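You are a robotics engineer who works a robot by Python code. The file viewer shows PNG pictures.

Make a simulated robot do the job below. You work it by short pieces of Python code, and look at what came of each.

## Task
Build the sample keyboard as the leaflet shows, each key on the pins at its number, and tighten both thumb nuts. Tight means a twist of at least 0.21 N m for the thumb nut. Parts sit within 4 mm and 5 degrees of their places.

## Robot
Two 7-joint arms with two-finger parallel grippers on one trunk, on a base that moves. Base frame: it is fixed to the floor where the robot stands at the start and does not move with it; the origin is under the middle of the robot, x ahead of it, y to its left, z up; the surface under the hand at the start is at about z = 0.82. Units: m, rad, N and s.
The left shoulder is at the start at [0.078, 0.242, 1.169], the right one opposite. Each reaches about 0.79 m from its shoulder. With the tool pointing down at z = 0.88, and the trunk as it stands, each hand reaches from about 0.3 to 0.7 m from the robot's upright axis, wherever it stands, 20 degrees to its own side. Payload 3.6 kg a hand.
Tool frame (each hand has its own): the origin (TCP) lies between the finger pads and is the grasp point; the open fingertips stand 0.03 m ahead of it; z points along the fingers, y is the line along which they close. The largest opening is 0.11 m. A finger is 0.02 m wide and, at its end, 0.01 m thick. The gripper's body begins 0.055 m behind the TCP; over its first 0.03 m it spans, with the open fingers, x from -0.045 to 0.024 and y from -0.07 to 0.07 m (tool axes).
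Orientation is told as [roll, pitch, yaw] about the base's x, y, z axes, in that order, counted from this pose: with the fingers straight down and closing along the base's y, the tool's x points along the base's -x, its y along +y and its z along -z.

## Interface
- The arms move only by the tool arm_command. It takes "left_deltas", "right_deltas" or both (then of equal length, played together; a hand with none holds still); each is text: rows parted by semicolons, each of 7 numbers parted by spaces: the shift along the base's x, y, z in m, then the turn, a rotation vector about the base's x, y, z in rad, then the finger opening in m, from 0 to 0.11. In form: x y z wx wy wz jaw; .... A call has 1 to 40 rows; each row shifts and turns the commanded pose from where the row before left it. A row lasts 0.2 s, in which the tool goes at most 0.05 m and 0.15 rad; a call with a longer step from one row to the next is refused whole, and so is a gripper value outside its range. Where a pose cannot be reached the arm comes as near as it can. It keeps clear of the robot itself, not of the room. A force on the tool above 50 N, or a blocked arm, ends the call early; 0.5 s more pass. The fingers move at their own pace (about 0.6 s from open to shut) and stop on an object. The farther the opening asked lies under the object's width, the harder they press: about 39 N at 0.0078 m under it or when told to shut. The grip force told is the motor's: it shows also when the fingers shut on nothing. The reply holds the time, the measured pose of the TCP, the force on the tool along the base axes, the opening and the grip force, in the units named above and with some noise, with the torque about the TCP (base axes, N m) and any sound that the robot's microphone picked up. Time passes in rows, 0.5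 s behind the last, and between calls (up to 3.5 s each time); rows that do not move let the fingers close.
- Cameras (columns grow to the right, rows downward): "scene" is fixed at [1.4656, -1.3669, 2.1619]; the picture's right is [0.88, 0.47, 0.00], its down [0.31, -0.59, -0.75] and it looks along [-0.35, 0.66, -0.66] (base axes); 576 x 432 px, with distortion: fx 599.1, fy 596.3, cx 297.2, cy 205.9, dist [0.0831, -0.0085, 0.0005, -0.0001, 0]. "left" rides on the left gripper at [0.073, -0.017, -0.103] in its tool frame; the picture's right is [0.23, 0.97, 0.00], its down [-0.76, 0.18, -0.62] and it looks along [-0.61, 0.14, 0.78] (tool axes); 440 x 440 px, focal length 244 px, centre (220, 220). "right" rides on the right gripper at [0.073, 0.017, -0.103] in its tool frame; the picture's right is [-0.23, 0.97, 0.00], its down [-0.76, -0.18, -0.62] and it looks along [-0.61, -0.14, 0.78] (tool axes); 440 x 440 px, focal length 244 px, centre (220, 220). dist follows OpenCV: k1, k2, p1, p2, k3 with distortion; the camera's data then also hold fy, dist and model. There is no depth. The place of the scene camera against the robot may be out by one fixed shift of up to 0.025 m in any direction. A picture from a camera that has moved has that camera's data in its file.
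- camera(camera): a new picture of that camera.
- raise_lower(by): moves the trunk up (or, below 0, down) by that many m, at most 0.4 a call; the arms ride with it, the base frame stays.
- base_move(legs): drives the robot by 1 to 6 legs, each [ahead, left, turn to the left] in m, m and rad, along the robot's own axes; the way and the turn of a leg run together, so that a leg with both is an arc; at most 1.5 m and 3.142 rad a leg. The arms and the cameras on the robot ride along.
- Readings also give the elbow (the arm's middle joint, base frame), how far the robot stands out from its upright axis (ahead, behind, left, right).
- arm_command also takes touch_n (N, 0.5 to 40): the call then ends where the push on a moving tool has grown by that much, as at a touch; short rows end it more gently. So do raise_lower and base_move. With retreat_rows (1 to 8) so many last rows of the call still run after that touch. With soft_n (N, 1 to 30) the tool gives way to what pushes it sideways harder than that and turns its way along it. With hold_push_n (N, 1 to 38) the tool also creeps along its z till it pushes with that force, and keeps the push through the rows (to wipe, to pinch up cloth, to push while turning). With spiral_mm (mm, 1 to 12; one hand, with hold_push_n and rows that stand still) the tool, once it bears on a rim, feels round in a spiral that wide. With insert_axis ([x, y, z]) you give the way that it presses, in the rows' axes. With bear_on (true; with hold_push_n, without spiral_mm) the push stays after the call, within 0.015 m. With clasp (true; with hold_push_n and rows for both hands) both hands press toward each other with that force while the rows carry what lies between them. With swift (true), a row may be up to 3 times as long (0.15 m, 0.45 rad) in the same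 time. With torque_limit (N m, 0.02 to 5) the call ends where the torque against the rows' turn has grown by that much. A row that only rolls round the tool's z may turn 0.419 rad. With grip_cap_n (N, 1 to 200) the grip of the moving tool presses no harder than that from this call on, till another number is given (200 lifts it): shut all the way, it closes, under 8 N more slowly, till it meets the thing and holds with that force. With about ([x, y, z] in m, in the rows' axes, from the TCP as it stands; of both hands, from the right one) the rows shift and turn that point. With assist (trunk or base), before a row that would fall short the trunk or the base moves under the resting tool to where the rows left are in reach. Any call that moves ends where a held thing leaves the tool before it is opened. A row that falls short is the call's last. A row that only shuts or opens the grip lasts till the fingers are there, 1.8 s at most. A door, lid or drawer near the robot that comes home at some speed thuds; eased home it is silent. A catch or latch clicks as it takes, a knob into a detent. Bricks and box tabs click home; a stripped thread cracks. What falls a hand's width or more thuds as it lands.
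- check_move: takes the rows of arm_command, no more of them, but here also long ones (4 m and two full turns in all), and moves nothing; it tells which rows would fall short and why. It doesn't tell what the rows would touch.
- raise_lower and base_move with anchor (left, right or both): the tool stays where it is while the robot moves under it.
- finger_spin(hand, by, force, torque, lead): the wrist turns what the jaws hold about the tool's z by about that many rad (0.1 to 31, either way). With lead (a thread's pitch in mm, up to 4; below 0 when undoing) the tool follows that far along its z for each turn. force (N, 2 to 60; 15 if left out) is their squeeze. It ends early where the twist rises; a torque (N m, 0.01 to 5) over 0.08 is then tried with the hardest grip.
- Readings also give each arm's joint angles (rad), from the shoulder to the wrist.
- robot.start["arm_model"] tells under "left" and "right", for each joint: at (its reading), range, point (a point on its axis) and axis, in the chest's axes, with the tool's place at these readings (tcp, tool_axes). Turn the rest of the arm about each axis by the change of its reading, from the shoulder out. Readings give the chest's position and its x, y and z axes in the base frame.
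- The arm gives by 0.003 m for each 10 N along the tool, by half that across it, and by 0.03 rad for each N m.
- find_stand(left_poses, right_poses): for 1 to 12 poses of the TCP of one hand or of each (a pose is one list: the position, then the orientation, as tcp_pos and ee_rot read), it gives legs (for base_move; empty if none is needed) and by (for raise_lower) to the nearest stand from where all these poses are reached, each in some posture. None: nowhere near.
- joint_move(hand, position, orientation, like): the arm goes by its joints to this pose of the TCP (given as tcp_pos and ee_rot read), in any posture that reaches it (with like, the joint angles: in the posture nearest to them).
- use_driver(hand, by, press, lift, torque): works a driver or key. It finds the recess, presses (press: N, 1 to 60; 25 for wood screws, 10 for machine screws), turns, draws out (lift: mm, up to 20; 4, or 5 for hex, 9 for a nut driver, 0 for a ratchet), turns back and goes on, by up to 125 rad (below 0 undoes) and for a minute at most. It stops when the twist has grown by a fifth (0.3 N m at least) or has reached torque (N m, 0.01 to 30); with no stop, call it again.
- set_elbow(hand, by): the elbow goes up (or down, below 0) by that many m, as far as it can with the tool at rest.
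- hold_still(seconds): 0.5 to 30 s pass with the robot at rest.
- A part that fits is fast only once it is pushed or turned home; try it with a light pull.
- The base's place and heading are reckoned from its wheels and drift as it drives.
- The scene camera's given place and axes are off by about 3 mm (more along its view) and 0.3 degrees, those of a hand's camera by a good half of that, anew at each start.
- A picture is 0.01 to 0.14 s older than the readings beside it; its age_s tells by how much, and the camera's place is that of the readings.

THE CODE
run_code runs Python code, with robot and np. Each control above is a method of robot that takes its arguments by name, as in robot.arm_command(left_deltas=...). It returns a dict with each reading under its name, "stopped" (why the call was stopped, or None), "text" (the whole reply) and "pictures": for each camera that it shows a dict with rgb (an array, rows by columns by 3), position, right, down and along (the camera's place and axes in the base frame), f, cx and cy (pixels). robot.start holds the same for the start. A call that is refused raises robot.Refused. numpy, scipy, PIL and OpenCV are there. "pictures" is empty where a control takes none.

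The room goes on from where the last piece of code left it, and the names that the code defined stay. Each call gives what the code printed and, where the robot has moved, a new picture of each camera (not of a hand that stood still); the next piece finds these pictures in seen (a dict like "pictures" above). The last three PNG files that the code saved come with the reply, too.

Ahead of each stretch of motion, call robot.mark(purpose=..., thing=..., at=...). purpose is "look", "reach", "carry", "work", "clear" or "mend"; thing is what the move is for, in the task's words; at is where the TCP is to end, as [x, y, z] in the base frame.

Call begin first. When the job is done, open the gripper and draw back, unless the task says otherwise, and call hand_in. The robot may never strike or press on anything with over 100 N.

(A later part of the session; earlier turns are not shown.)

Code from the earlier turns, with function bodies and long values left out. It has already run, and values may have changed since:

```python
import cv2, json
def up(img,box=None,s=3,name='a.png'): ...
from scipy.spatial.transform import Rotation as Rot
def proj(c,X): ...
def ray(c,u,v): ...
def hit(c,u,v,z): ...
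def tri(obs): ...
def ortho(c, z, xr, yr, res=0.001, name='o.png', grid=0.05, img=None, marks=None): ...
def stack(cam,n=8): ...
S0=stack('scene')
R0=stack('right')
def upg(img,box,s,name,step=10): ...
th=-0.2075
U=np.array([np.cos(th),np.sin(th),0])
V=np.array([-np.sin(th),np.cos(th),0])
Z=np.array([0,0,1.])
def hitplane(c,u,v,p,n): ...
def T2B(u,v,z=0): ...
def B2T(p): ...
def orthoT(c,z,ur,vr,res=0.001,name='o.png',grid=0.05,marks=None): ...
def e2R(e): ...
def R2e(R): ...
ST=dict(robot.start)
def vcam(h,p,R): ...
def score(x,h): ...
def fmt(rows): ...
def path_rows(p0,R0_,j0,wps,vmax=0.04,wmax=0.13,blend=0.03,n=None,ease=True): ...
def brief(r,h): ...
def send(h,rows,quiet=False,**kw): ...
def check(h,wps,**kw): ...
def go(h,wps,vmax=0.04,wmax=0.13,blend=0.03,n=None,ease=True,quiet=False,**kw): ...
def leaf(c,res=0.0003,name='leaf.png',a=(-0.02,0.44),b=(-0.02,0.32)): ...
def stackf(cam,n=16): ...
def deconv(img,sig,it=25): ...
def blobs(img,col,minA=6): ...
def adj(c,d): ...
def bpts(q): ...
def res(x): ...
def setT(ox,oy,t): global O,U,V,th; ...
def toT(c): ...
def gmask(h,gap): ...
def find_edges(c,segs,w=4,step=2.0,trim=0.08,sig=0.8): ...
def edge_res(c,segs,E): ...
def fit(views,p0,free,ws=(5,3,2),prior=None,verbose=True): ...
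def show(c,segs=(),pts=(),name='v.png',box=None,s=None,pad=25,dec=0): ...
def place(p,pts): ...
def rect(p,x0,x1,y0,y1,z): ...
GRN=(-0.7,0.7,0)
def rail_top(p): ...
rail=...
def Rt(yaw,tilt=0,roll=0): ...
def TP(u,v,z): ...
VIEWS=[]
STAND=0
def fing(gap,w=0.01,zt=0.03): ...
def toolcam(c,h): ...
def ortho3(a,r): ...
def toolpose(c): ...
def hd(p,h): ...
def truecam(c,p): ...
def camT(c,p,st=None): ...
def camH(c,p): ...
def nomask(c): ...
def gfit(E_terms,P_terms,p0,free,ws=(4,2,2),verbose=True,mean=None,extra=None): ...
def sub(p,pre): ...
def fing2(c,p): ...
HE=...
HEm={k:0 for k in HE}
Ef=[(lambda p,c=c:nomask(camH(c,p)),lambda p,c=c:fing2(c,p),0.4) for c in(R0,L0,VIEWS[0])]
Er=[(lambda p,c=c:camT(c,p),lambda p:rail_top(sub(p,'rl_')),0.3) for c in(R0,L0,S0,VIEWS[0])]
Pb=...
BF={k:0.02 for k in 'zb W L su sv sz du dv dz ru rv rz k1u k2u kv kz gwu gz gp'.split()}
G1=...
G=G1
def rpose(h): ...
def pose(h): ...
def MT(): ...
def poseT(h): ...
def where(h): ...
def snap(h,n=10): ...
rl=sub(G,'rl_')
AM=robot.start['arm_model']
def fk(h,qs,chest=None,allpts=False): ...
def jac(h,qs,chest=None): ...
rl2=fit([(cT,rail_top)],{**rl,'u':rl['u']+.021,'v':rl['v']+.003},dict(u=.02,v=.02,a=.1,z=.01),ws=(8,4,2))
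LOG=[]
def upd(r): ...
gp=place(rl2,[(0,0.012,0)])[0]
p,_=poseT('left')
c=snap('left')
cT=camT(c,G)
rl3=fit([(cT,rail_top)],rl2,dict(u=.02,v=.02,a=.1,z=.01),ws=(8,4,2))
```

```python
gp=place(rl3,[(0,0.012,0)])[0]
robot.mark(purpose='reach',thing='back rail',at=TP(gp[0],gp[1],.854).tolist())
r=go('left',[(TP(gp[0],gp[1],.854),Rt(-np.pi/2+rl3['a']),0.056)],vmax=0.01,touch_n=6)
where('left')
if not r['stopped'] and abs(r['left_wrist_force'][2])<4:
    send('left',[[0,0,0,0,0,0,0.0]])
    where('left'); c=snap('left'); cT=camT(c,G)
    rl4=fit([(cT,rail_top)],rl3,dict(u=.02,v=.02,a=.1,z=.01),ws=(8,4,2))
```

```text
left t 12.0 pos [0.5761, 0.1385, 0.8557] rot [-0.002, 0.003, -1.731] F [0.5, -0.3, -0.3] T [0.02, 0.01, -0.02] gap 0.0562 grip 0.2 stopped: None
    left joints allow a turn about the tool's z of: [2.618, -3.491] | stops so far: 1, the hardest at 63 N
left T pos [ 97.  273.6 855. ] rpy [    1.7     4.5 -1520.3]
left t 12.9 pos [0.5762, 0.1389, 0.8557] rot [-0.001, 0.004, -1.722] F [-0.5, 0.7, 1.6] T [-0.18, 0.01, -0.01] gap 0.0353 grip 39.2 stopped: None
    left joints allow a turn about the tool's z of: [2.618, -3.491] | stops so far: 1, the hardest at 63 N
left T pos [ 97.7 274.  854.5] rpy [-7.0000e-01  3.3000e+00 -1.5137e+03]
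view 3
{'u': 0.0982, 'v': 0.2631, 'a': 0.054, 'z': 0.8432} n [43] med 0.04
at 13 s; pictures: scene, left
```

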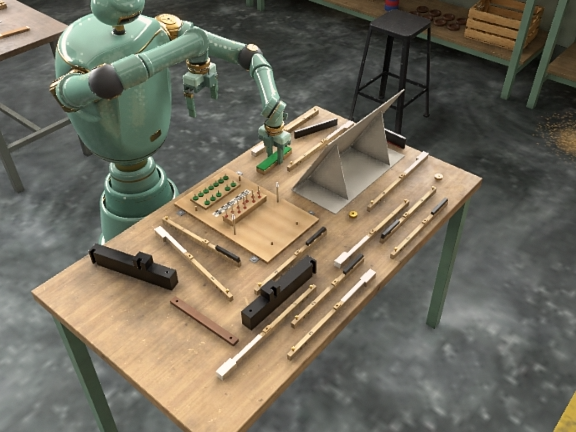

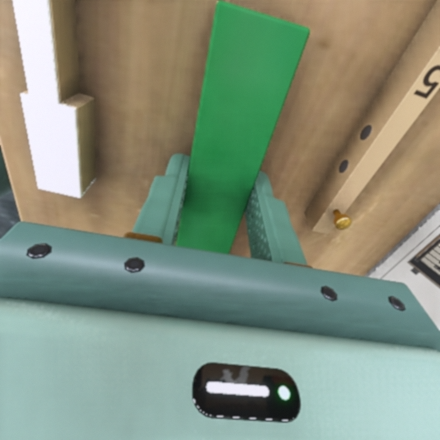

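```python
def inhand(c,pT):
    """points given in frame axes -> tool axes, for view c"""
    p,R=c['tp']; X=np.array([T2B(*x) for x in np.atleast_2d(pT)]); return (X-p)@R
print('rail centre, ends in tool',inhand(VIEWS[3],place(rl4,[(0,0,rl4['z']),(0,.082,rl4['z']),(0,-.082,rl4['z'])])).round(4))
Rb=e2R([0,0,-np.pi/2])
check('left',[(np.array([.58,.135,.93]),None,0),(np.array([.56,.092,.975]),Rb,0),(np.array([.61,.092,.93]),Rb,0),(np.array([.61,.092,.865]),Rb,0)])
robot.mark(purpose='carry',thing='back rail',at=TP(.378,.012,.867).tolist())
p,_=pose('left')
go('left',[(p+[0,0,.05],None,0),(np.array([.56,.092,.975]),Rb,0)],vmax=0.03)
p,R=pose('left'); print(p.round(4),R2e(R).round(4))
```

```text
rail centre, ends in tool [[-0.011  -0.0001  0.0112]
 [ 0.071   0.0002  0.0115]
 [-0.093  -0.0003  0.0109]]
8 rows: every row is in reach
left t 14.5 pos [0.559, 0.0912, 0.9738] rot [0.005, 0.002, -1.574] F [-0.4, 0.0, -0.8] T [-0.01, 0.01, 0.04] gap 0.0353 grip 39.6 stopped: None
    left joints allow a turn about the tool's z of: [3.491, -3.491] | stops so far: 1, the hardest at 63 N
[0.56   0.0916 0.9726] [ 0.0027  0.0038 -1.5696]
at 15 s; pictures: scene, left
```

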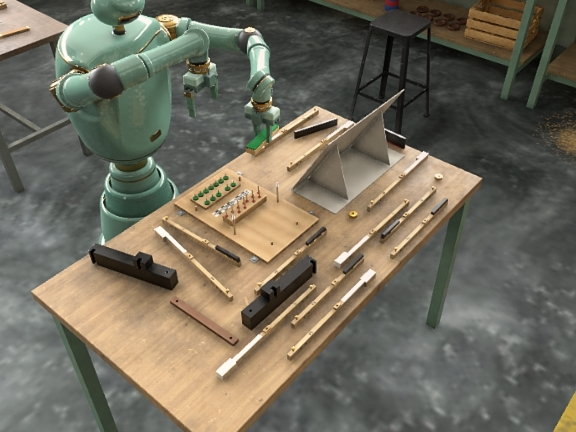

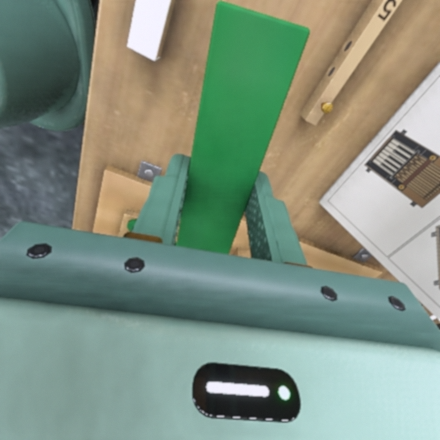

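```python
def rot2(a): return np.array([[np.cos(a),-np.sin(a)],[np.sin(a),np.cos(a)]])
def robT():
    x,y,hd_=ST['robot x, y, heading']; return np.array([*B2T([x,y,0])[:2],hd_-th])
def legs_to(wps,start=None):
    cur=robT() if start is None else np.array(start); out=[]
    for w in wps:
        w=np.array(w,float); t=w[2]-cur[2]; d=rot2(-cur[2]-t/2)@(w[:2]-cur[:2])/np.sinc(t/2/np.pi)
        out.append([float(d[0]),float(d[1]),float(t)]); cur=w
    return out
print(robT()); lg=legs_to([(-0.23,-0.08,0)]); print(lg)
r=upd(robot.base_move(legs=lg)); brief(r,'left'); print(r['robot x, y, heading'],robT().round(4),r['stands out'],r['chest position'])
STAND=1; G.update(ox1=G['ox0'],oy1=G['oy0'],th1=G['th0'])
where('left'); where('right')
cl=snap('left'); cr=snap('right')
def bshow(c,p,**kw):
    d=bpts(p); show(camT(c,p),[],list(d.values()),**kw)
bshow(cl,G,name='a.png',box=(0,0,440,290),s=3); bshow(cr,G,name='b.png',box=(0,0,440,290),s=3)
```

```text
[-0.43604007  0.01888042  0.20443349]
[[0.1952147432651496, -0.11959654784605331, -0.20443349307437186]]
left t 17.9 pos [0.7477, -0.168, 0.9724] rot [0.004, 0.001, -1.783] F [-0.3, 0.3, -0.5] T [-0.01, 0.0, -0.04] gap 0.0353 grip 38.5 stopped: None
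    stops so far: 1, the hardest at 63 N
[0.1827, -0.1412, -0.209] [-0.2294 -0.0824 -0.0006] [0.616, 0.328, 0.385, 0.392] [0.2388, -0.1534, 1.1694]
left T pos [327.8   9.  971.7] rpy [    3.4     3.4 -1572.3]
right T pos [ 206.6 -144.  1152.4] rpy [-2.4  3.7 -2.8]
view 4
view 5
at 18 s; pictures: scene, right, left, a.png, b.png
```

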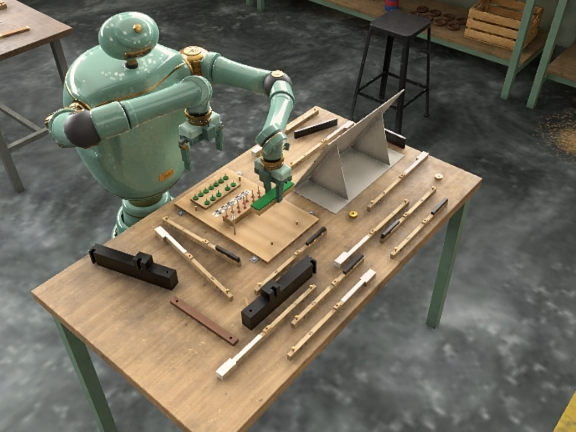

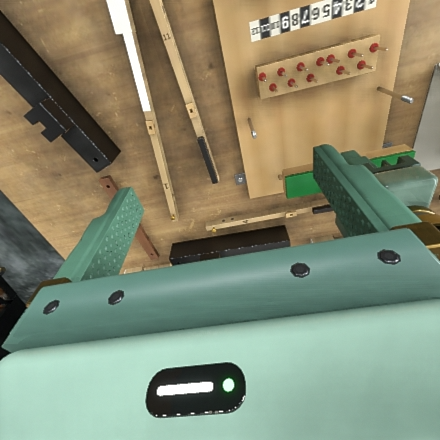

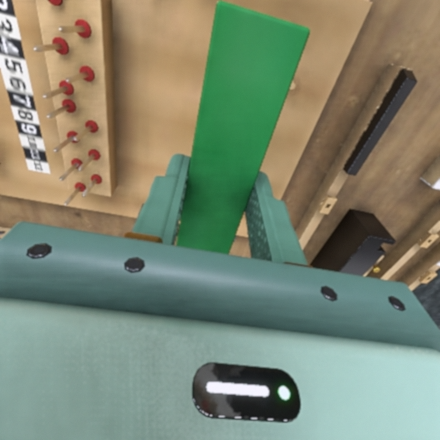

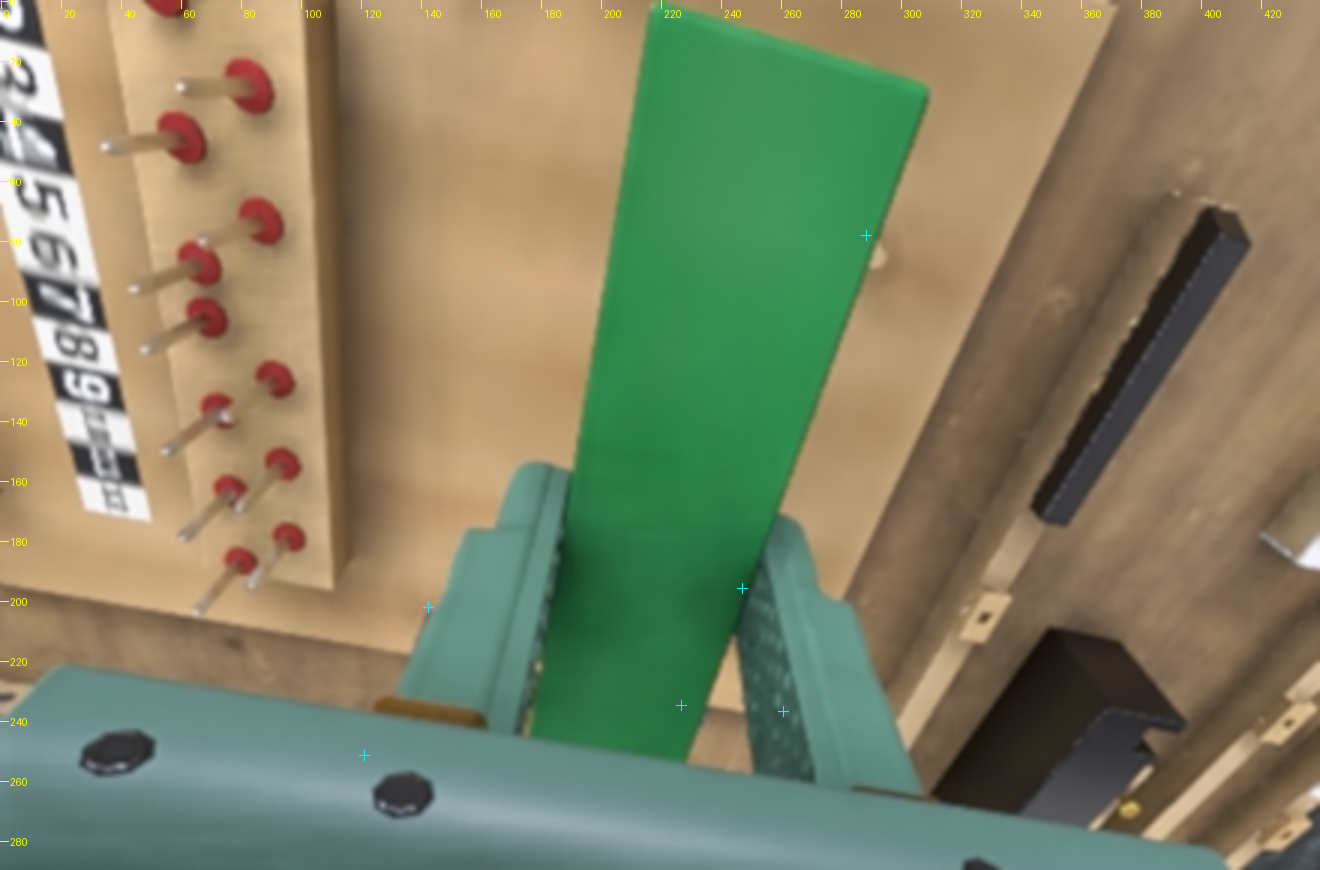

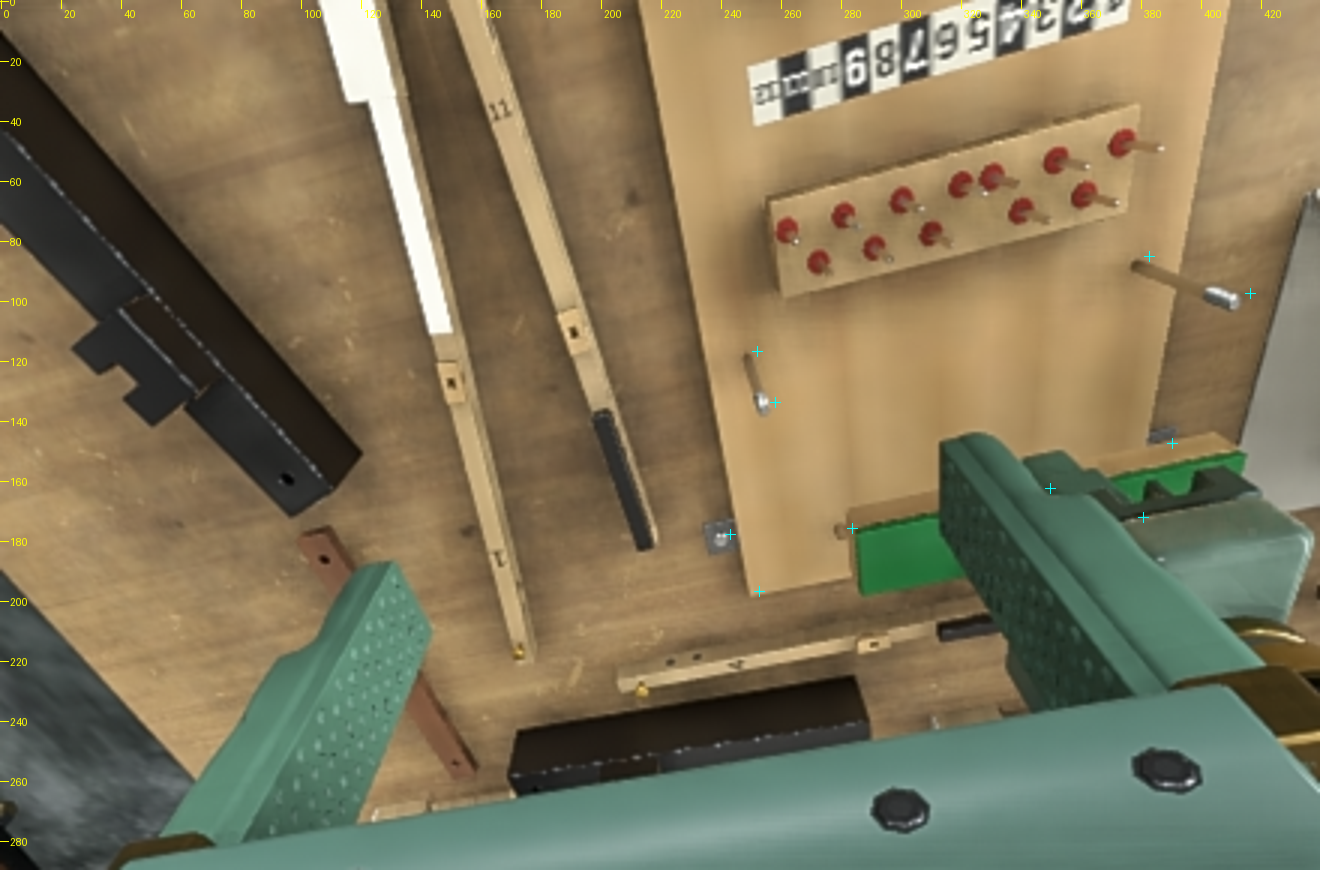

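```python
RED=(0.7,-0.7,0)
WH=[1,3,5,6,8,10,12]; BL=[2,4,7,9,11]
def keyv(n,p): 
    g=p['gp']; return 3.5*g-(n-0.5)*3*g/5 if n<=5 else 0.5*g-(n-5.5)*4*g/7
def balance(n,p): return np.array([p['rwu'] if n in WH else p['rbu'],keyv(n,p)])
def frontpin(n,p): return np.array([p['gwu'],(3-WH.index(n))*p['gp']]) if n in WH else np.array([p['gbu'],keyv(n,p)])
def circ(cx,cy,z,r,col=None,n=12):
    a=np.linspace(0,2*np.pi,n+1); rr=r*2/(1+np.cos(np.pi/n)); P_=np.stack([cx+rr*np.cos(a),cy+rr*np.sin(a),z+0*a],1)
    return [(P_[i],P_[i+1],col) if col else (P_[i],P_[i+1]) for i in range(n)]
I0=dict(u=0,v=0,a=0)
def reds(p,ns=range(1,13)): return [s for n in ns for s in circ(*balance(n,p),p['rz_'],p['rr'],RED,8)]
def greens(p,ns=range(1,13)): return [s for n in ns for s in circ(*frontpin(n,p),p['gz'],p['gr'],GRN,10)]
def strip(p): return rect(I0,p['n0'],p['n1'],-3.5*p['gp'],3.5*p['gp'],p['zb']+0.0003)
def brail(p): return rect(I0,p['b0'],p['b1'],-p['bw'],p['bw'],p['bz'])
def frail(p): return rect(I0,p['f0'],p['f1'],-p['bw'],p['bw'],p['fzz'])
def outline(p): return rect(I0,0,p['L'],-p['W'],p['W'],p['zb'])
G.update(rwu=.2,rbu=.218,rz_=.853,rr=.005,gbu=.095,gr=.01,n0=.137,n1=.16,b0=.188,b1=.23,bw=.083,bz=.851,f0=.032,f1=.11,fzz=.841)
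def pinT(n,p): return [*balance(n,p),p['pz']]
G['pz']=.882
f3=lambda X,Y:(X/3-.5,Y/3-.5)
o4={4:(248,86),5:(181,138),7:(260,221),8:(199,263),6:(207,318)}
# disc centres by hand for a first guess
ob5={1:(1123,143),3:(1058,160),5:(993,177),6:(961,185),8:(903,200),10:(844,215),12:(787,230),2:(1085,195),4:(1022,210),7:(932,234),9:(875,248),11:(819,262)}
ob4={2:(248,86),3:(181,138),4:(260,221),5:(199,263),6:(207,318),7:(275,379),8:(217,408),9:(282,464),10:(229,489),11:(289,537),12:(240,561)}
top4={2:(181,87),3:(106,147),4:(203,241),5:(134,289),6:(145,349),7:(224,416),8:(166,451),9:(240,506),10:(184,538),11:(253,584),12:(198,611)}
top5={1:(1160,148),3:(1086,166),2:(1115,202),12:(793,241),6:(985,193)}
def PT(c,f,ob,w=0.7,cv=f3): return (lambda p:camT(c,p),lambda p:[f(n,p) for n in ob],[cv(*v) for v in ob.values()],w)
disc=lambda n,p:[*balance(n,p),p['rz_']]
ob5b=dict(sbR=(749,355),stR=(763,408),sbL=(1137,265),stL=(1233,301),kRR=(721,539),cRR=(750,596))
Pn=[PT(cl,disc,ob4),PT(cr,disc,ob5),PT(cl,pinT,top4),PT(cr,pinT,top5),PT(cr,lambda n,p:bpts(p)[n],ob5b)]
G2=gfit([],Pn,G,dict(ox1=.02,oy1=.02,th1=.03,rwu=.003,rbu=.01,rz_=.01,pz=.02))
def ET(c,f,w=0.3): return (lambda p:camT(c,p),f,w)
show(camT(cl,G2),reds(G2)+strip(G2)+brail(G2)+outline(G2),[pinT(n,G2) for n in range(1,13)],name='a.png',box=(0,0,380,260),s=4)
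show(camT(R0,G2),reds(G2)+greens(G2)+strip(G2)+brail(G2)+frail(G2)+outline(G2),[pinT(n,G2) for n in range(1,13)],name='b.png',box=(95,75,290,270),s=6)
```

```text
ox1 425.28±0.33, oy1 -112.08±0.33, th1 -212.03±1.48, rwu 199.19±0.35, rbu 216.17±0.35, rz_ 853.53±0.28, pz 884.40±0.26
  n/med: [(22, 0.2), (24, 0.59), (22, 0.48), (10, 0.6), (12, 0.4)]
at 18 s; pictures: a.png, b.png
```

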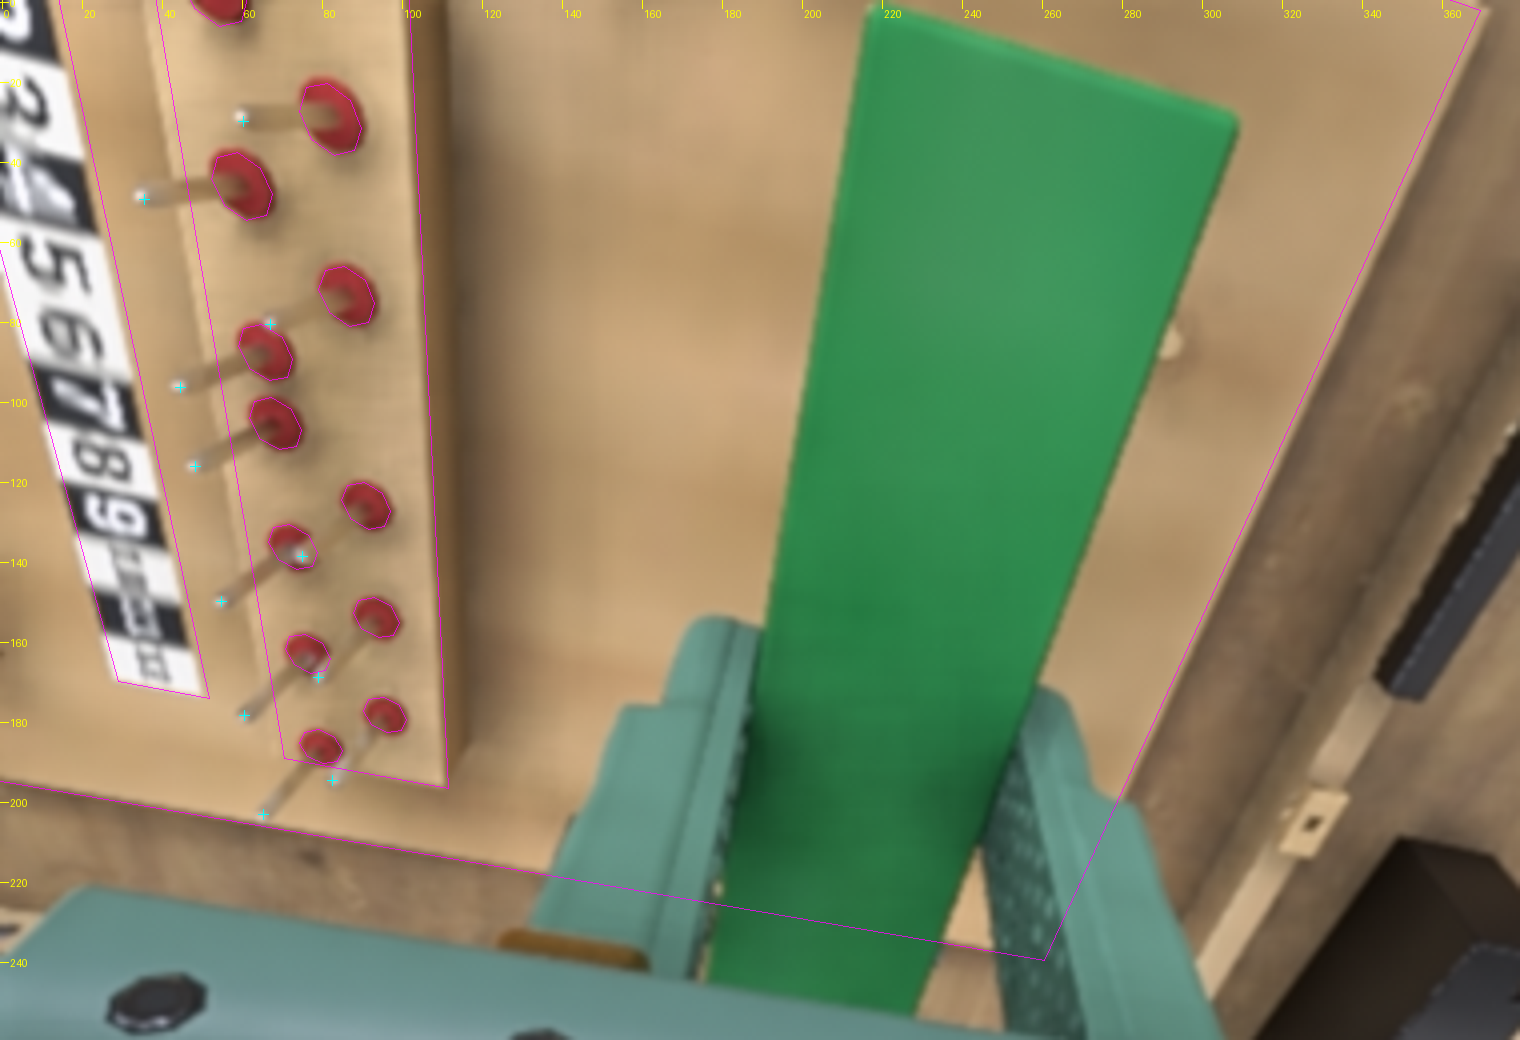

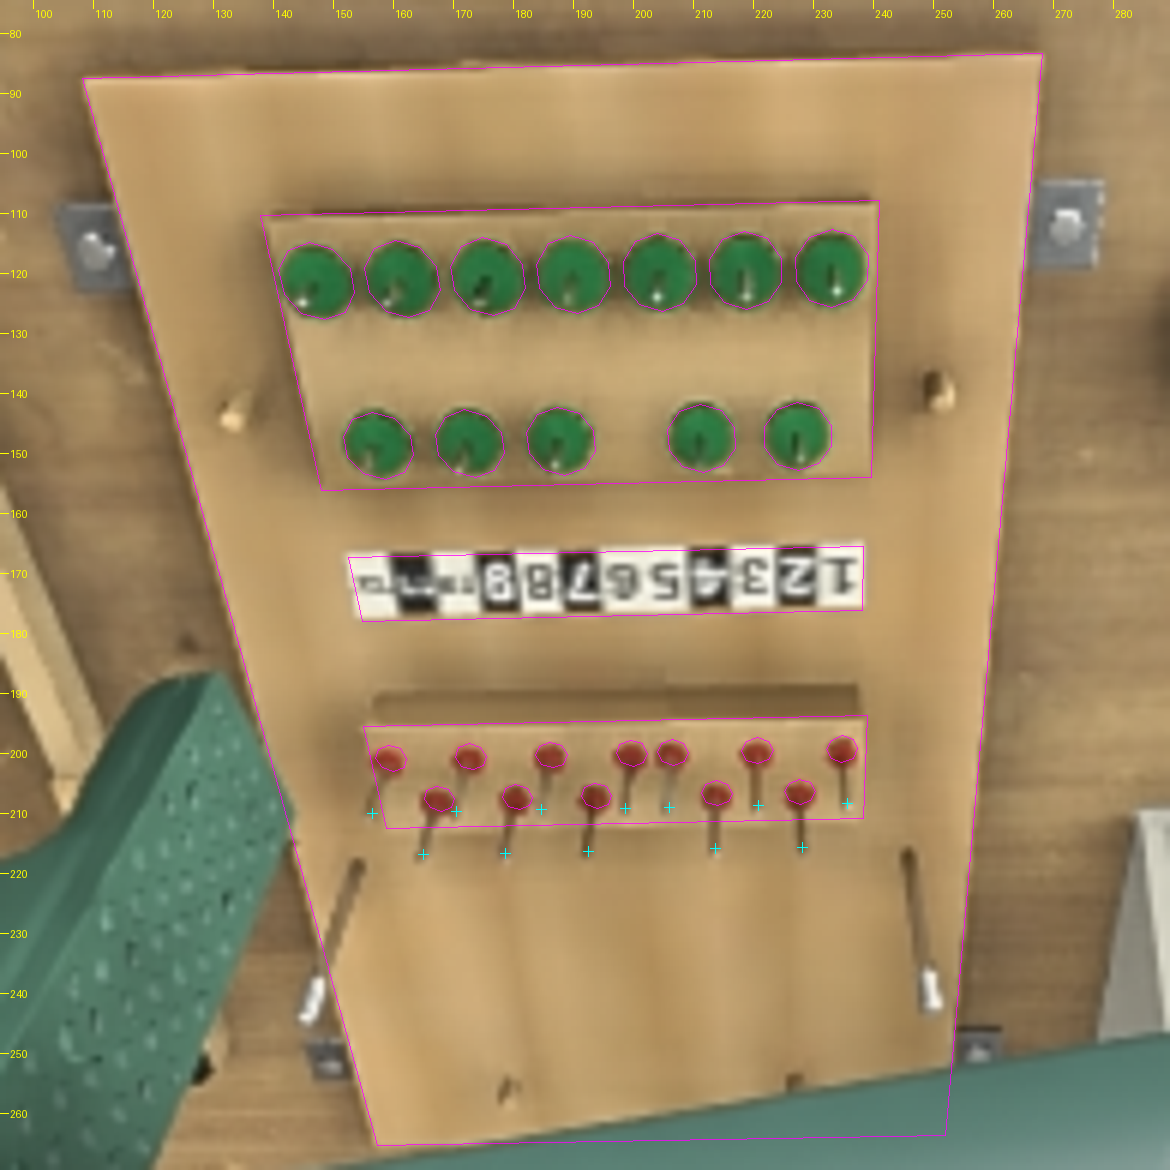

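```python
def maskout(c,polys):
    m=c['mask'].copy()
    for pl in polys: cv2.fillPoly(m,[np.array(pl,np.int32)],0)
    c['mask']=m
cl['mask0']=cl['mask'].copy(); maskout(cl,[[(212,0),(315,25),(225,260),(172,250)]])
cr['mask0']=cr['mask'].copy(); maskout(cr,[[(278,165),(410,140),(440,170),(440,240),(282,203)]])
def held_rail(p):  # in tool axes
    P_=np.array([(p['hx']+sx*p['rl_l']/2, sy*p['rl_w']/2+p['hy']+p['ha']*sx*p['rl_l']/2, p['hz']) for sx,sy in((1,1),(1,-1),(-1,-1),(-1,1))])
    return [(P_[i],P_[(i+1)%4],GRN) for i in range(4)]
def tool2T(c,p,X):
    tp,R=c['tp']; B=tp+np.atleast_2d(X)@R.T; st=c['stand']; t=p['th%d'%st]
    M=np.array([[np.cos(t),np.sin(t),0],[-np.sin(t),np.cos(t),0],[0,0,1]]); return (B-[p['ox%d'%st],p['oy%d'%st],0])@M.T
G2.update(hx=-.011,hy=0,hz=.0112,ha=0,gp=.0235,b0=.186)
clh={**cl,'mask':cl['mask0']}; crh={**cr,'mask':cr['mask0']}
Eb=[ET(R0,lambda p:reds(p)+greens(p),0.3),ET(R0,lambda p:strip(p)+outline(p)[1:],0.3),ET(cl,lambda p:reds(p,range(2,13)),0.4),ET(cl,lambda p:strip(p)+outline(p)[:2],0.3),
    ET(cr,reds,0.4),ET(cr,lambda p:strip(p)+outline(p)[:2],0.3),ET(S0,lambda p:outline(p)[2:],0.2)]
Eh=[(lambda p:camH(clh,p),held_rail,0.3),(lambda p:camT(crh,p),lambda p:[(*tool2T(cl,p,[s[0],s[1]]),GRN) for s in held_rail(p)[1:]],0.2)]
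Pn2=[PT(cl,pinT,top4,0.4),PT(cr,pinT,top5,0.4),PT(cr,lambda n,p:bpts(p)[n],ob5b,0.6),PT(cl,lambda n,p:bpts(p)[n],dict(rL=(877,258)),0.4),PT(cr,lambda n,p:bpts(p)[n],dict(rR=(840,531)),0.4)]
BF2={**BF,**{k:0.01 for k in 'rwu rbu rz_ rr gbu gr n0 n1 pz'.split()},'gp':0.00005}
FREE={**HE,**BF2,'ox0':.02,'oy0':.02,'th0':.02,'ox1':.02,'oy1':.02,'th1':.02,'g0':.003,'fw':.0005,'fz':.0007,**{'rl_'+k:0.02 for k in rail},'hx':.005,'hy':.0003,'hz':.005,'ha':.005}
G3=gfit(Ef+Er+Eb+Eh,Pb+Pn2,G2,FREE,ws=(3,2),mean=HEm)
```

```text
ltx -1.69±0.30, lty 1.15±0.16, ltz 1.03±0.60, rtx 1.93±0.26, rty -0.62±0.16, rtz -0.33±0.60, lrx -4.23±0.77, lry 0.43±1.12, lrz -2.78±1.16, rrx -5.68±0.77, rry -2.36±0.98, rrz 2.67±1.04, stx 3.43±4.73, sty -3.51±4.84, stz -11.69±5.82, srx 1.47±2.51, sry 1.83±2.58, srz -2.60±2.03, zb 830.09±0.76, W 125.29±0.22, L 420.39±0.60, su 260.61±0.45, sv 102.22±0.31, sz 912.83±0.91, du 84.44±0.72, dv 102.05±0.57, dz 846.99±1.43, ru 379.31±0.76, rv 60.01±0.40, rz 839.94±1.12, k1u 44.91±0.52, k2u 374.58±0.77, kv 137.14±0.38, kz 823.22±1.03, gwu 48.73±0.30, gz 844.43±0.99, gp 23.57±0.03, rwu 199.91±0.35, rbu 216.91±0.36, rz_ 854.09±0.72, rr 5.08±0.05, gbu 94.94±0.44, gr 9.02±0.12, n0 136.19±0.32, n1 158.07±0.33, pz 884.85±0.77, ox0 424.10±0.34, oy0 -107.06±0.36, th0 -210.89±1.18, ox1 425.06±0.42, oy1 -111.72±0.39, th1 -213.44±1.40, g0 2.00±0.27, fw 9.80±0.07, fz 29.93±0.56, rl_u 77.44±0.33, rl_v 259.64±0.32, rl_a 1.20±2.08, rl_w 35.61±0.15, rl_l 162.86±0.43, rl_z 843.38±0.83, hx -11.02±5.00, hy 0.10±0.16, hz 12.29±0.86, ha 1.12±2.61
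  n/med: [(111, 0.21), (107, 0.21), (56, 0.22), (93, 0.13), (109, 0.1), (44, 0.3), (165, 0.06), (330, 0.14), (200, 0.14), (170, 0.18), (160, 0.27), (141, 0.18), (157, 0.18), (77, 0.14), (43, 0.07), (35, 0.57), (42, 0.18), (46, 0.19), (12, 0.3), (2, 0.61), (22, 0.36), (10, 0.26), (12, 0.2), (2, 1.13), (2, 0.9)]
at 18 s; pictures: none, as the robot has not moved
```

```python
G=G3; setT(G['ox1'],G['oy1'],G['th1'])
E=find_edges(camH(clh,G),held_rail(G),3); print(np.unique(E[:,0],return_counts=True))
show(camH(clh,G),held_rail(G),name='a.png',box=(160,0,330,200),s=5)
show(camT(crh,G),[tool2T(cl,G,[s[0],s[1]]) for s in held_rail(G)],[bpts(G)['rR']],name='b.png',box=(260,130,430,215),s=8)
```

```text
(array([1., 3.]), array([17, 25]))
at 18 s; pictures: a.png, b.png
```

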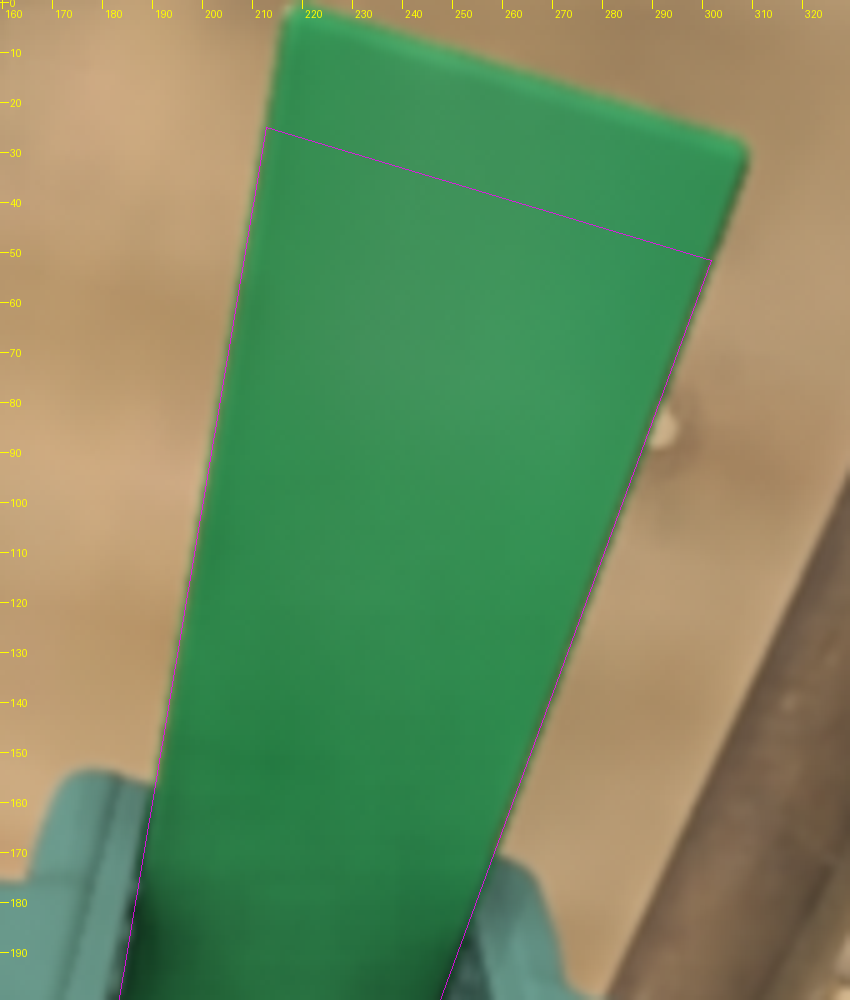

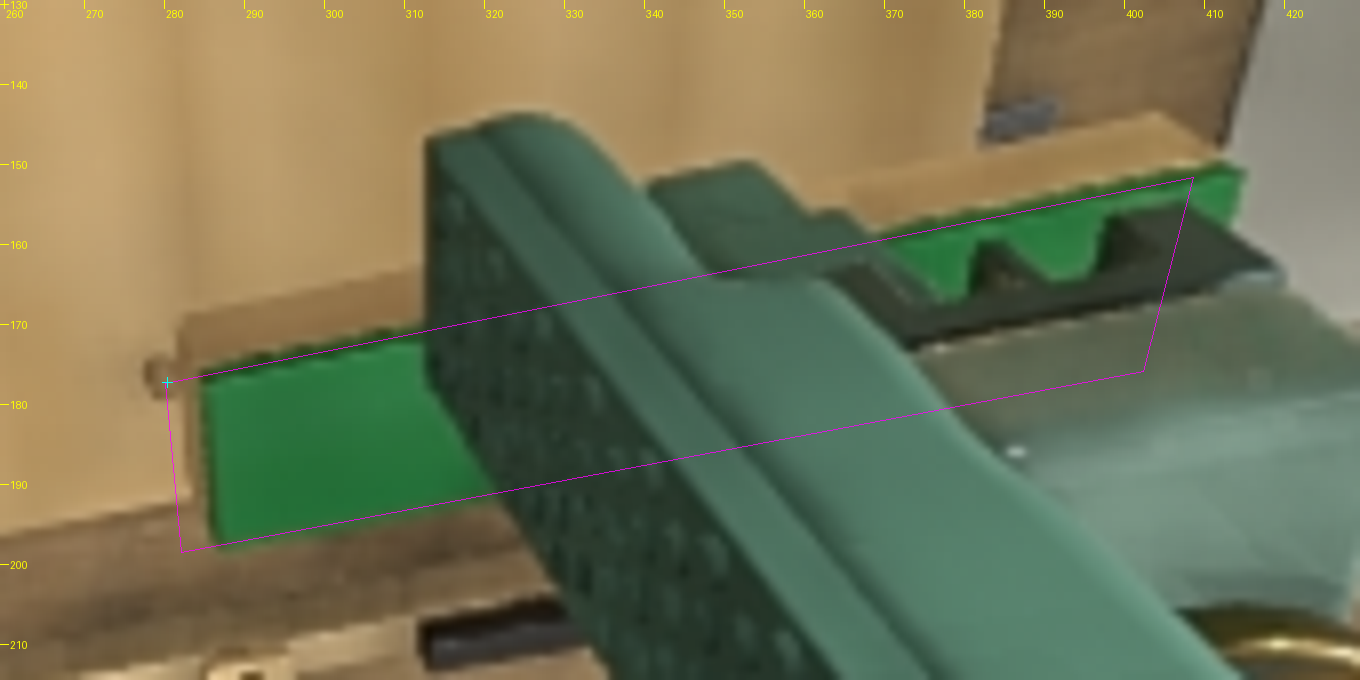

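```python
G['hx']=-.004
Eh=[(lambda p:camH(clh,p),held_rail,0.3),(lambda p:camT(crh,p),lambda p:[(*tool2T(cl,p,[s[0],s[1]]),GRN) for s in held_rail(p)[1:3]],0.3)]
G=gfit(Ef+Er+Eb+Eh,Pb+Pn2,G,FREE,ws=(3,2),mean=HEm); setT(G['ox1'],G['oy1'],G['th1'])
print(np.unique(find_edges(camH(clh,G),held_rail(G),2)[:,0],return_counts=True))
p,R=pose('left'); print('rail top over bottom',G['hz'])
tgt=np.array([G['ru'],-G['hx'],0.880])
robot.mark(purpose='carry',thing='back rail',at=TP(tgt[0],tgt[1],.867).tolist())
go('left',[(TP(tgt[0]-.005,tgt[1],.93),Rt(-np.pi/2-G['ha']),0),(TP(*tgt[:2],.884),None,0)],vmax=0.025)
print('target',tgt); where('left')
c=snap('left'); c['mask0']=c['mask'].copy(); c2=snap('right')
show(camT(c,G),[tool2T(c,G,[s[0],s[1]]) for s in held_rail(G)]+outline(G)+reds(G),name='a.png',box=(0,0,440,290),s=3)
```

```text
ltx -1.68±0.29, lty 1.12±0.16, ltz 1.10±0.60, rtx 1.88±0.26, rty -0.57±0.16, rtz -0.43±0.60, lrx -4.52±0.79, lry 0.72±1.10, lrz -2.58±1.14, rrx -5.41±0.77, rry -1.80±0.97, rrz 2.80±1.03, stx 3.66±4.73, sty -4.35±4.85, stz -10.80±5.82, srx 1.21±2.50, sry 1.69±2.58, srz -2.77±2.02, zb 829.69±0.76, W 125.39±0.22, L 420.76±0.61, su 260.79±0.46, sv 102.32±0.31, sz 912.51±0.92, du 84.54±0.72, dv 102.16±0.57, dz 846.56±1.42, ru 379.55±0.77, rv 60.05±0.40, rz 839.38±1.13, k1u 44.91±0.51, k2u 374.82±0.78, kv 137.28±0.38, kz 822.77±1.03, gwu 48.81±0.30, gz 843.95±0.99, gp 23.60±0.03, rwu 200.02±0.35, rbu 217.04±0.36, rz_ 853.76±0.72, rr 5.09±0.05, gbu 95.07±0.44, gr 9.02±0.12, n0 136.24±0.33, n1 158.11±0.33, pz 884.57±0.77, ox0 423.98±0.34, oy0 -107.22±0.36, th0 -210.89±1.18, ox1 424.88±0.42, oy1 -111.61±0.39, th1 -213.66±1.39, g0 2.03±0.27, fw 9.80±0.07, fz 29.99±0.56, rl_u 77.60±0.33, rl_v 259.62±0.32, rl_a 1.08±2.09, rl_w 35.82±0.15, rl_l 163.42±0.41, rl_z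 842.66±0.82, hx -3.81±0.24, hy 0.19±0.15, hz 13.30±0.81, ha 1.61±2.47
  n/med: [(111, 0.22), (107, 0.22), (56, 0.2), (93, 0.17), (109, 0.11), (44, 0.25), (165, 0.1), (331, 0.15), (203, 0.13), (169, 0.18), (159, 0.28), (139, 0.17), (156, 0.19), (77, 0.14), (90, 0.08), (30, 0.49), (42, 0.18), (46, 0.19), (12, 0.31), (2, 0.61), (22, 0.39), (10, 0.26), (12, 0.23), (2, 1.18), (2, 0.87)]
(array([0., 1., 3.]), array([41, 20, 29]))
rail top over bottom 0.013295059352591083
left t 19.6 pos [0.7958, -0.1896, 0.8857] rot [0.004, 0.001, -1.783] F [0.2, -0.1, -1.5] T [0.04, -0.01, -0.01] gap 0.0353 grip 38.9 stopped: None
    left joints allow a turn about the tool's z of: [2.793, -3.665] | stops so far: 1, the hardest at 63 N
target [0.3795538  0.00380962 0.88      ]
left T pos [379.1   3.6 885.4] rpy [    3.1     3.6 -1566.4]
view 6
view 7
at 20 s; pictures: scene, left, a.png
```

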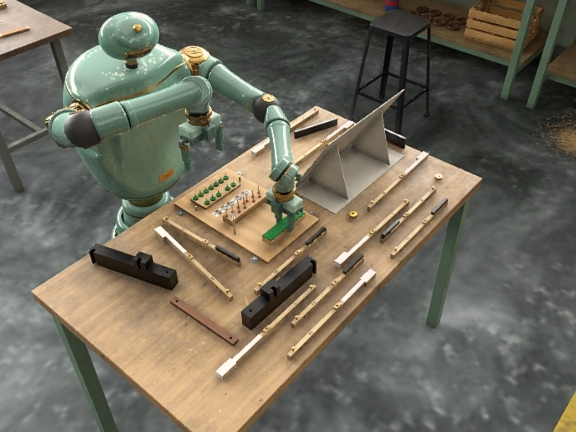

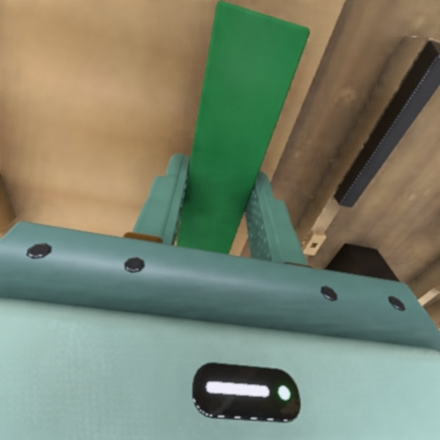

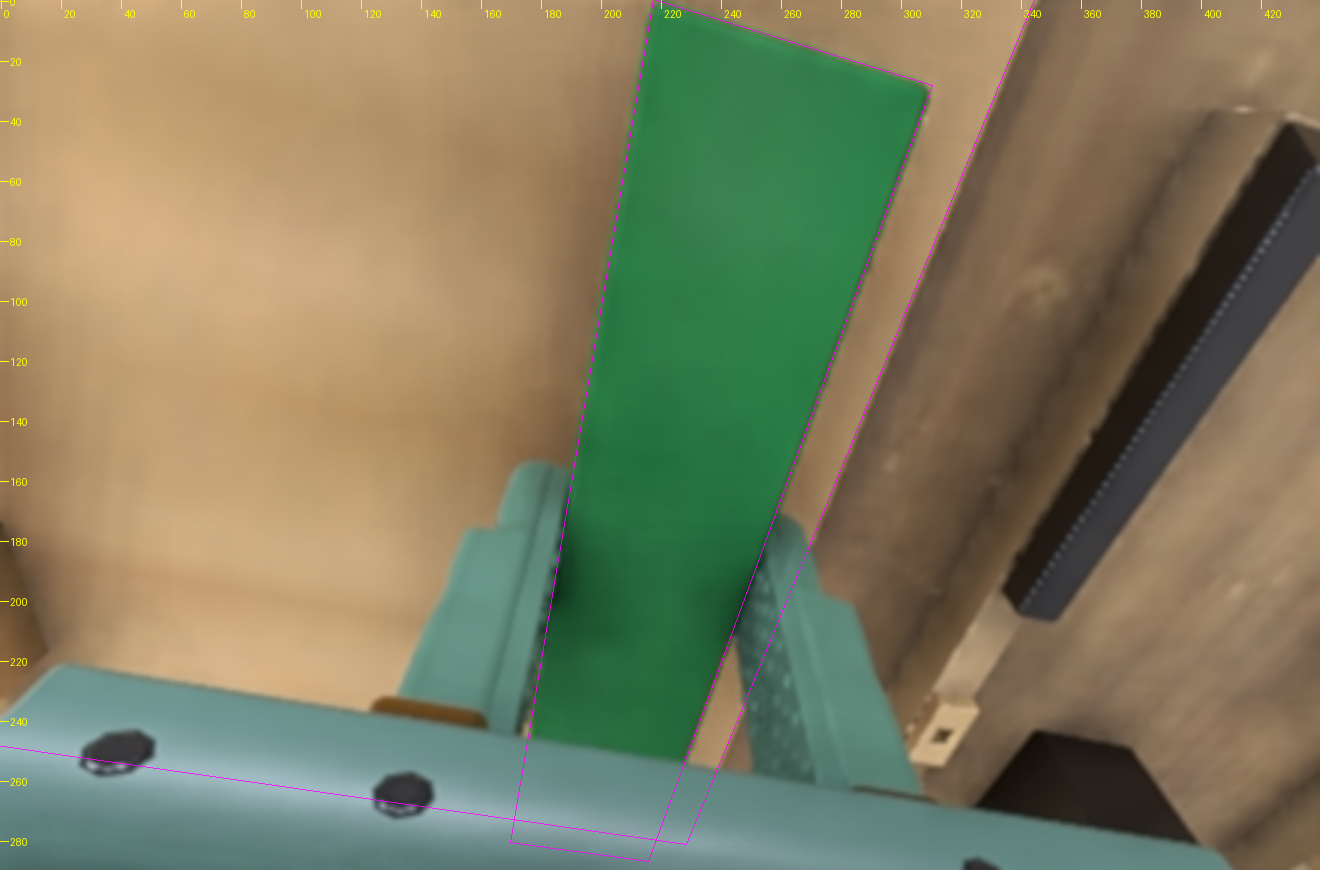

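```python
r=go('left',[(TP(.3798,.0038,.877),Rt(-np.pi/2-G['ha']),0),(TP(.3798,.0038,.861),None,0)],vmax=0.004,blend=0.001,ease=False,touch_n=4)
where('left')
```

```text
left t 21.5 pos [0.7978, -0.1886, 0.8669] rot [-0.003, -0.004, -1.792] F [0.9, 0.2, -0.4] T [0.0, -0.11, 0.11] gap 0.0353 grip 39.1 stopped: stopped in row 7 (left hand): the force on the tool changed by as much as was asked; the commanded pose now lies on the row's line, as far along as the tool got
    left joints allow a turn about the tool's z of: [2.618, -3.665] | stops so far: 1, the hardest at 63 N | stopped in row 7 (left hand): the force on the tool changed by as much as was asked; the commanded pose now lies on the row's line, as far along as the tool got
left T pos [380.1   4.9 867.2] rpy [   -1.9    -2.3 -1572.5]
at 22 s; pictures: scene, left
```

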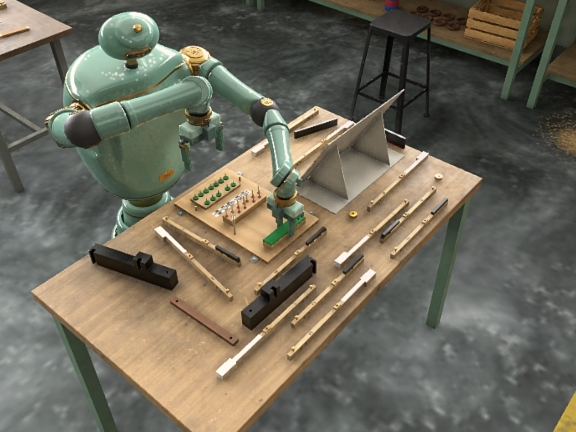

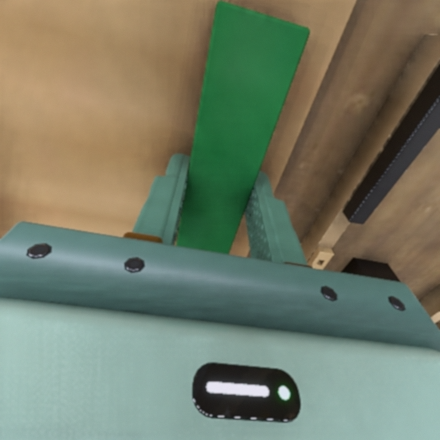

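```python
robot.mark(purpose='work',thing='back rail',at=TP(.38,.004,.866).tolist())
r=send('left',[[0,0,-0.002,0,0,0,0]]*2+[[0,0,0,0,0,0,0]]*2); print(r.get('left_mean force'))
where('left')
c=snap('left'); c2=snap('right'); sc=stackf('scene',8); sc['stand']=0
G['hz2']=G['hz']
Gx=gfit([(lambda p:camH(c,p),held_rail,0.3)],[],G,dict(hx=.005,hy=.0003,hz=.005,ha=.005))
seat=dict(u=.38,v=0,a=0,w=G['rl_w'],l=G['rl_l'],z=.854)
show(camT(sc,G),rail_top(seat)+rect(seat,-.018,.018,-.0823,.0823,.83),name='a.png')
show(camT(c2,G),rail_top(seat)+rect(seat,-.018,.018,-.0823,.0823,.83),name='b.png')
```

```text
left t 22.4 pos [0.7977, -0.1888, 0.8665] rot [0.0, 0.003, -1.792] F [0.2, 2.9, 5.2] T [0.17, -0.06, 0.08] gap 0.0353 grip 38.7 stopped: None
    left joints allow a turn about the tool's z of: [2.618, -3.491] | stops so far: 1, the hardest at 63 N
[-0.15, 1.3, 5.83]
left T pos [380.8   3.5 866.7] rpy [-0.000e+00  8.000e-01 -1.575e+03]
view 8
view 9
hx -3.92±0.05, hy 0.05±0.14, hz 12.08±0.44, ha 1.71±2.40
  n/med: [(90, 0.06)]
at 22 s; pictures: scene, a.png, b.png
```

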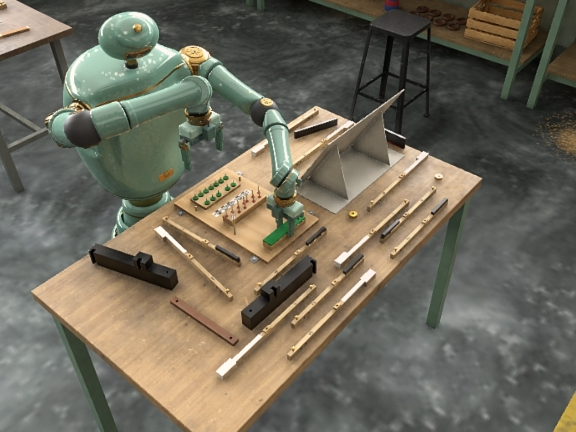

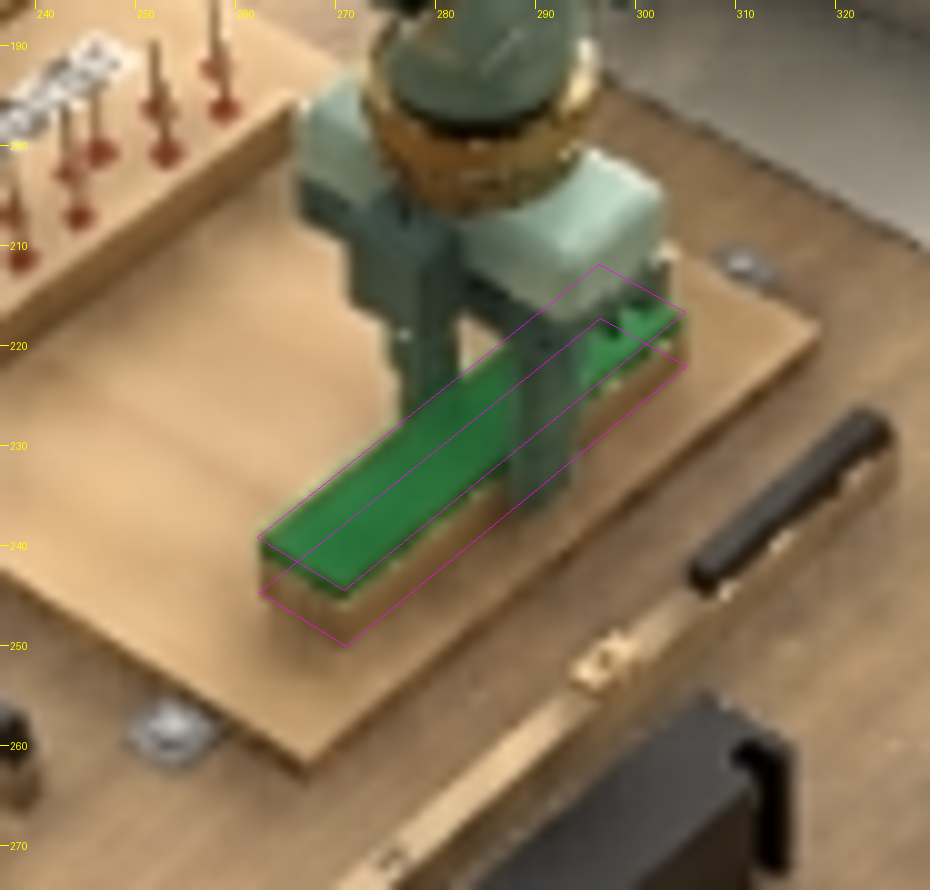

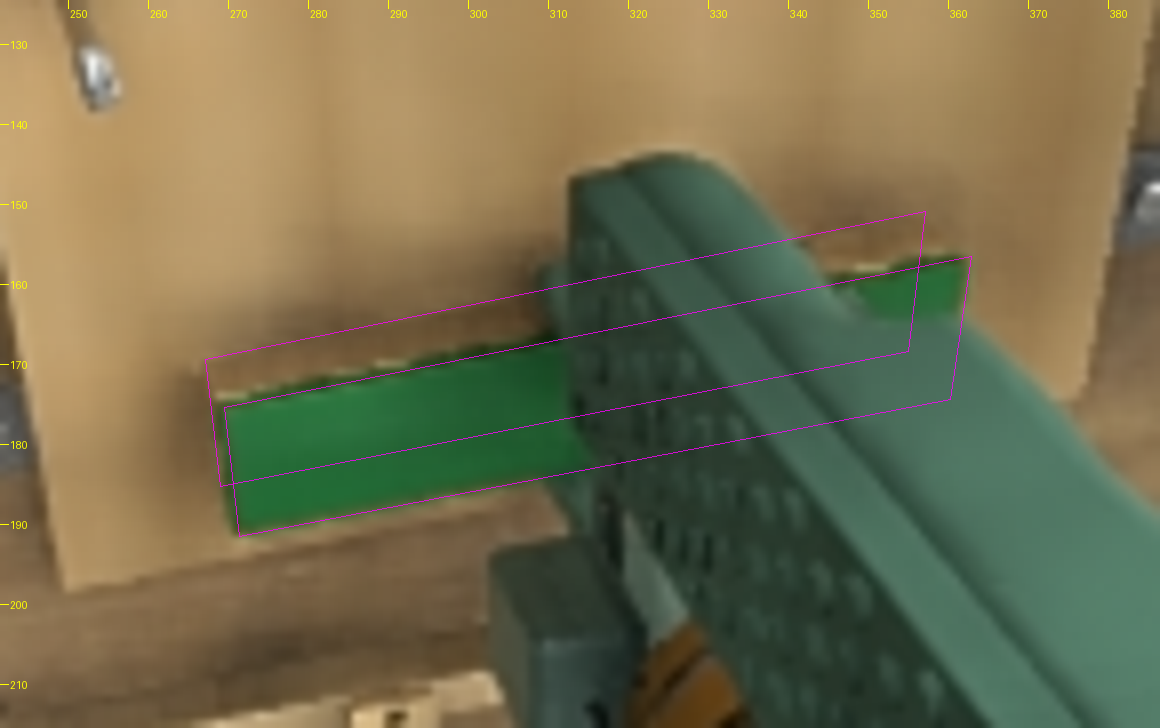

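```python
c5=camT(VIEWS[9],G); c0=camT(R0,G); cs=camT(S0,G)
upg(c5['rgb'],(95,0,235,230),6,'a.png'); upg(deconv(VIEWS[6]['flt'],0.8,15),(280,20,440,270),5,'b.png'); upg(c0['rgb'],(30,105,140,260),8,'c.png')
```

```text
at 22 s; pictures: a.png, b.png, c.png
```

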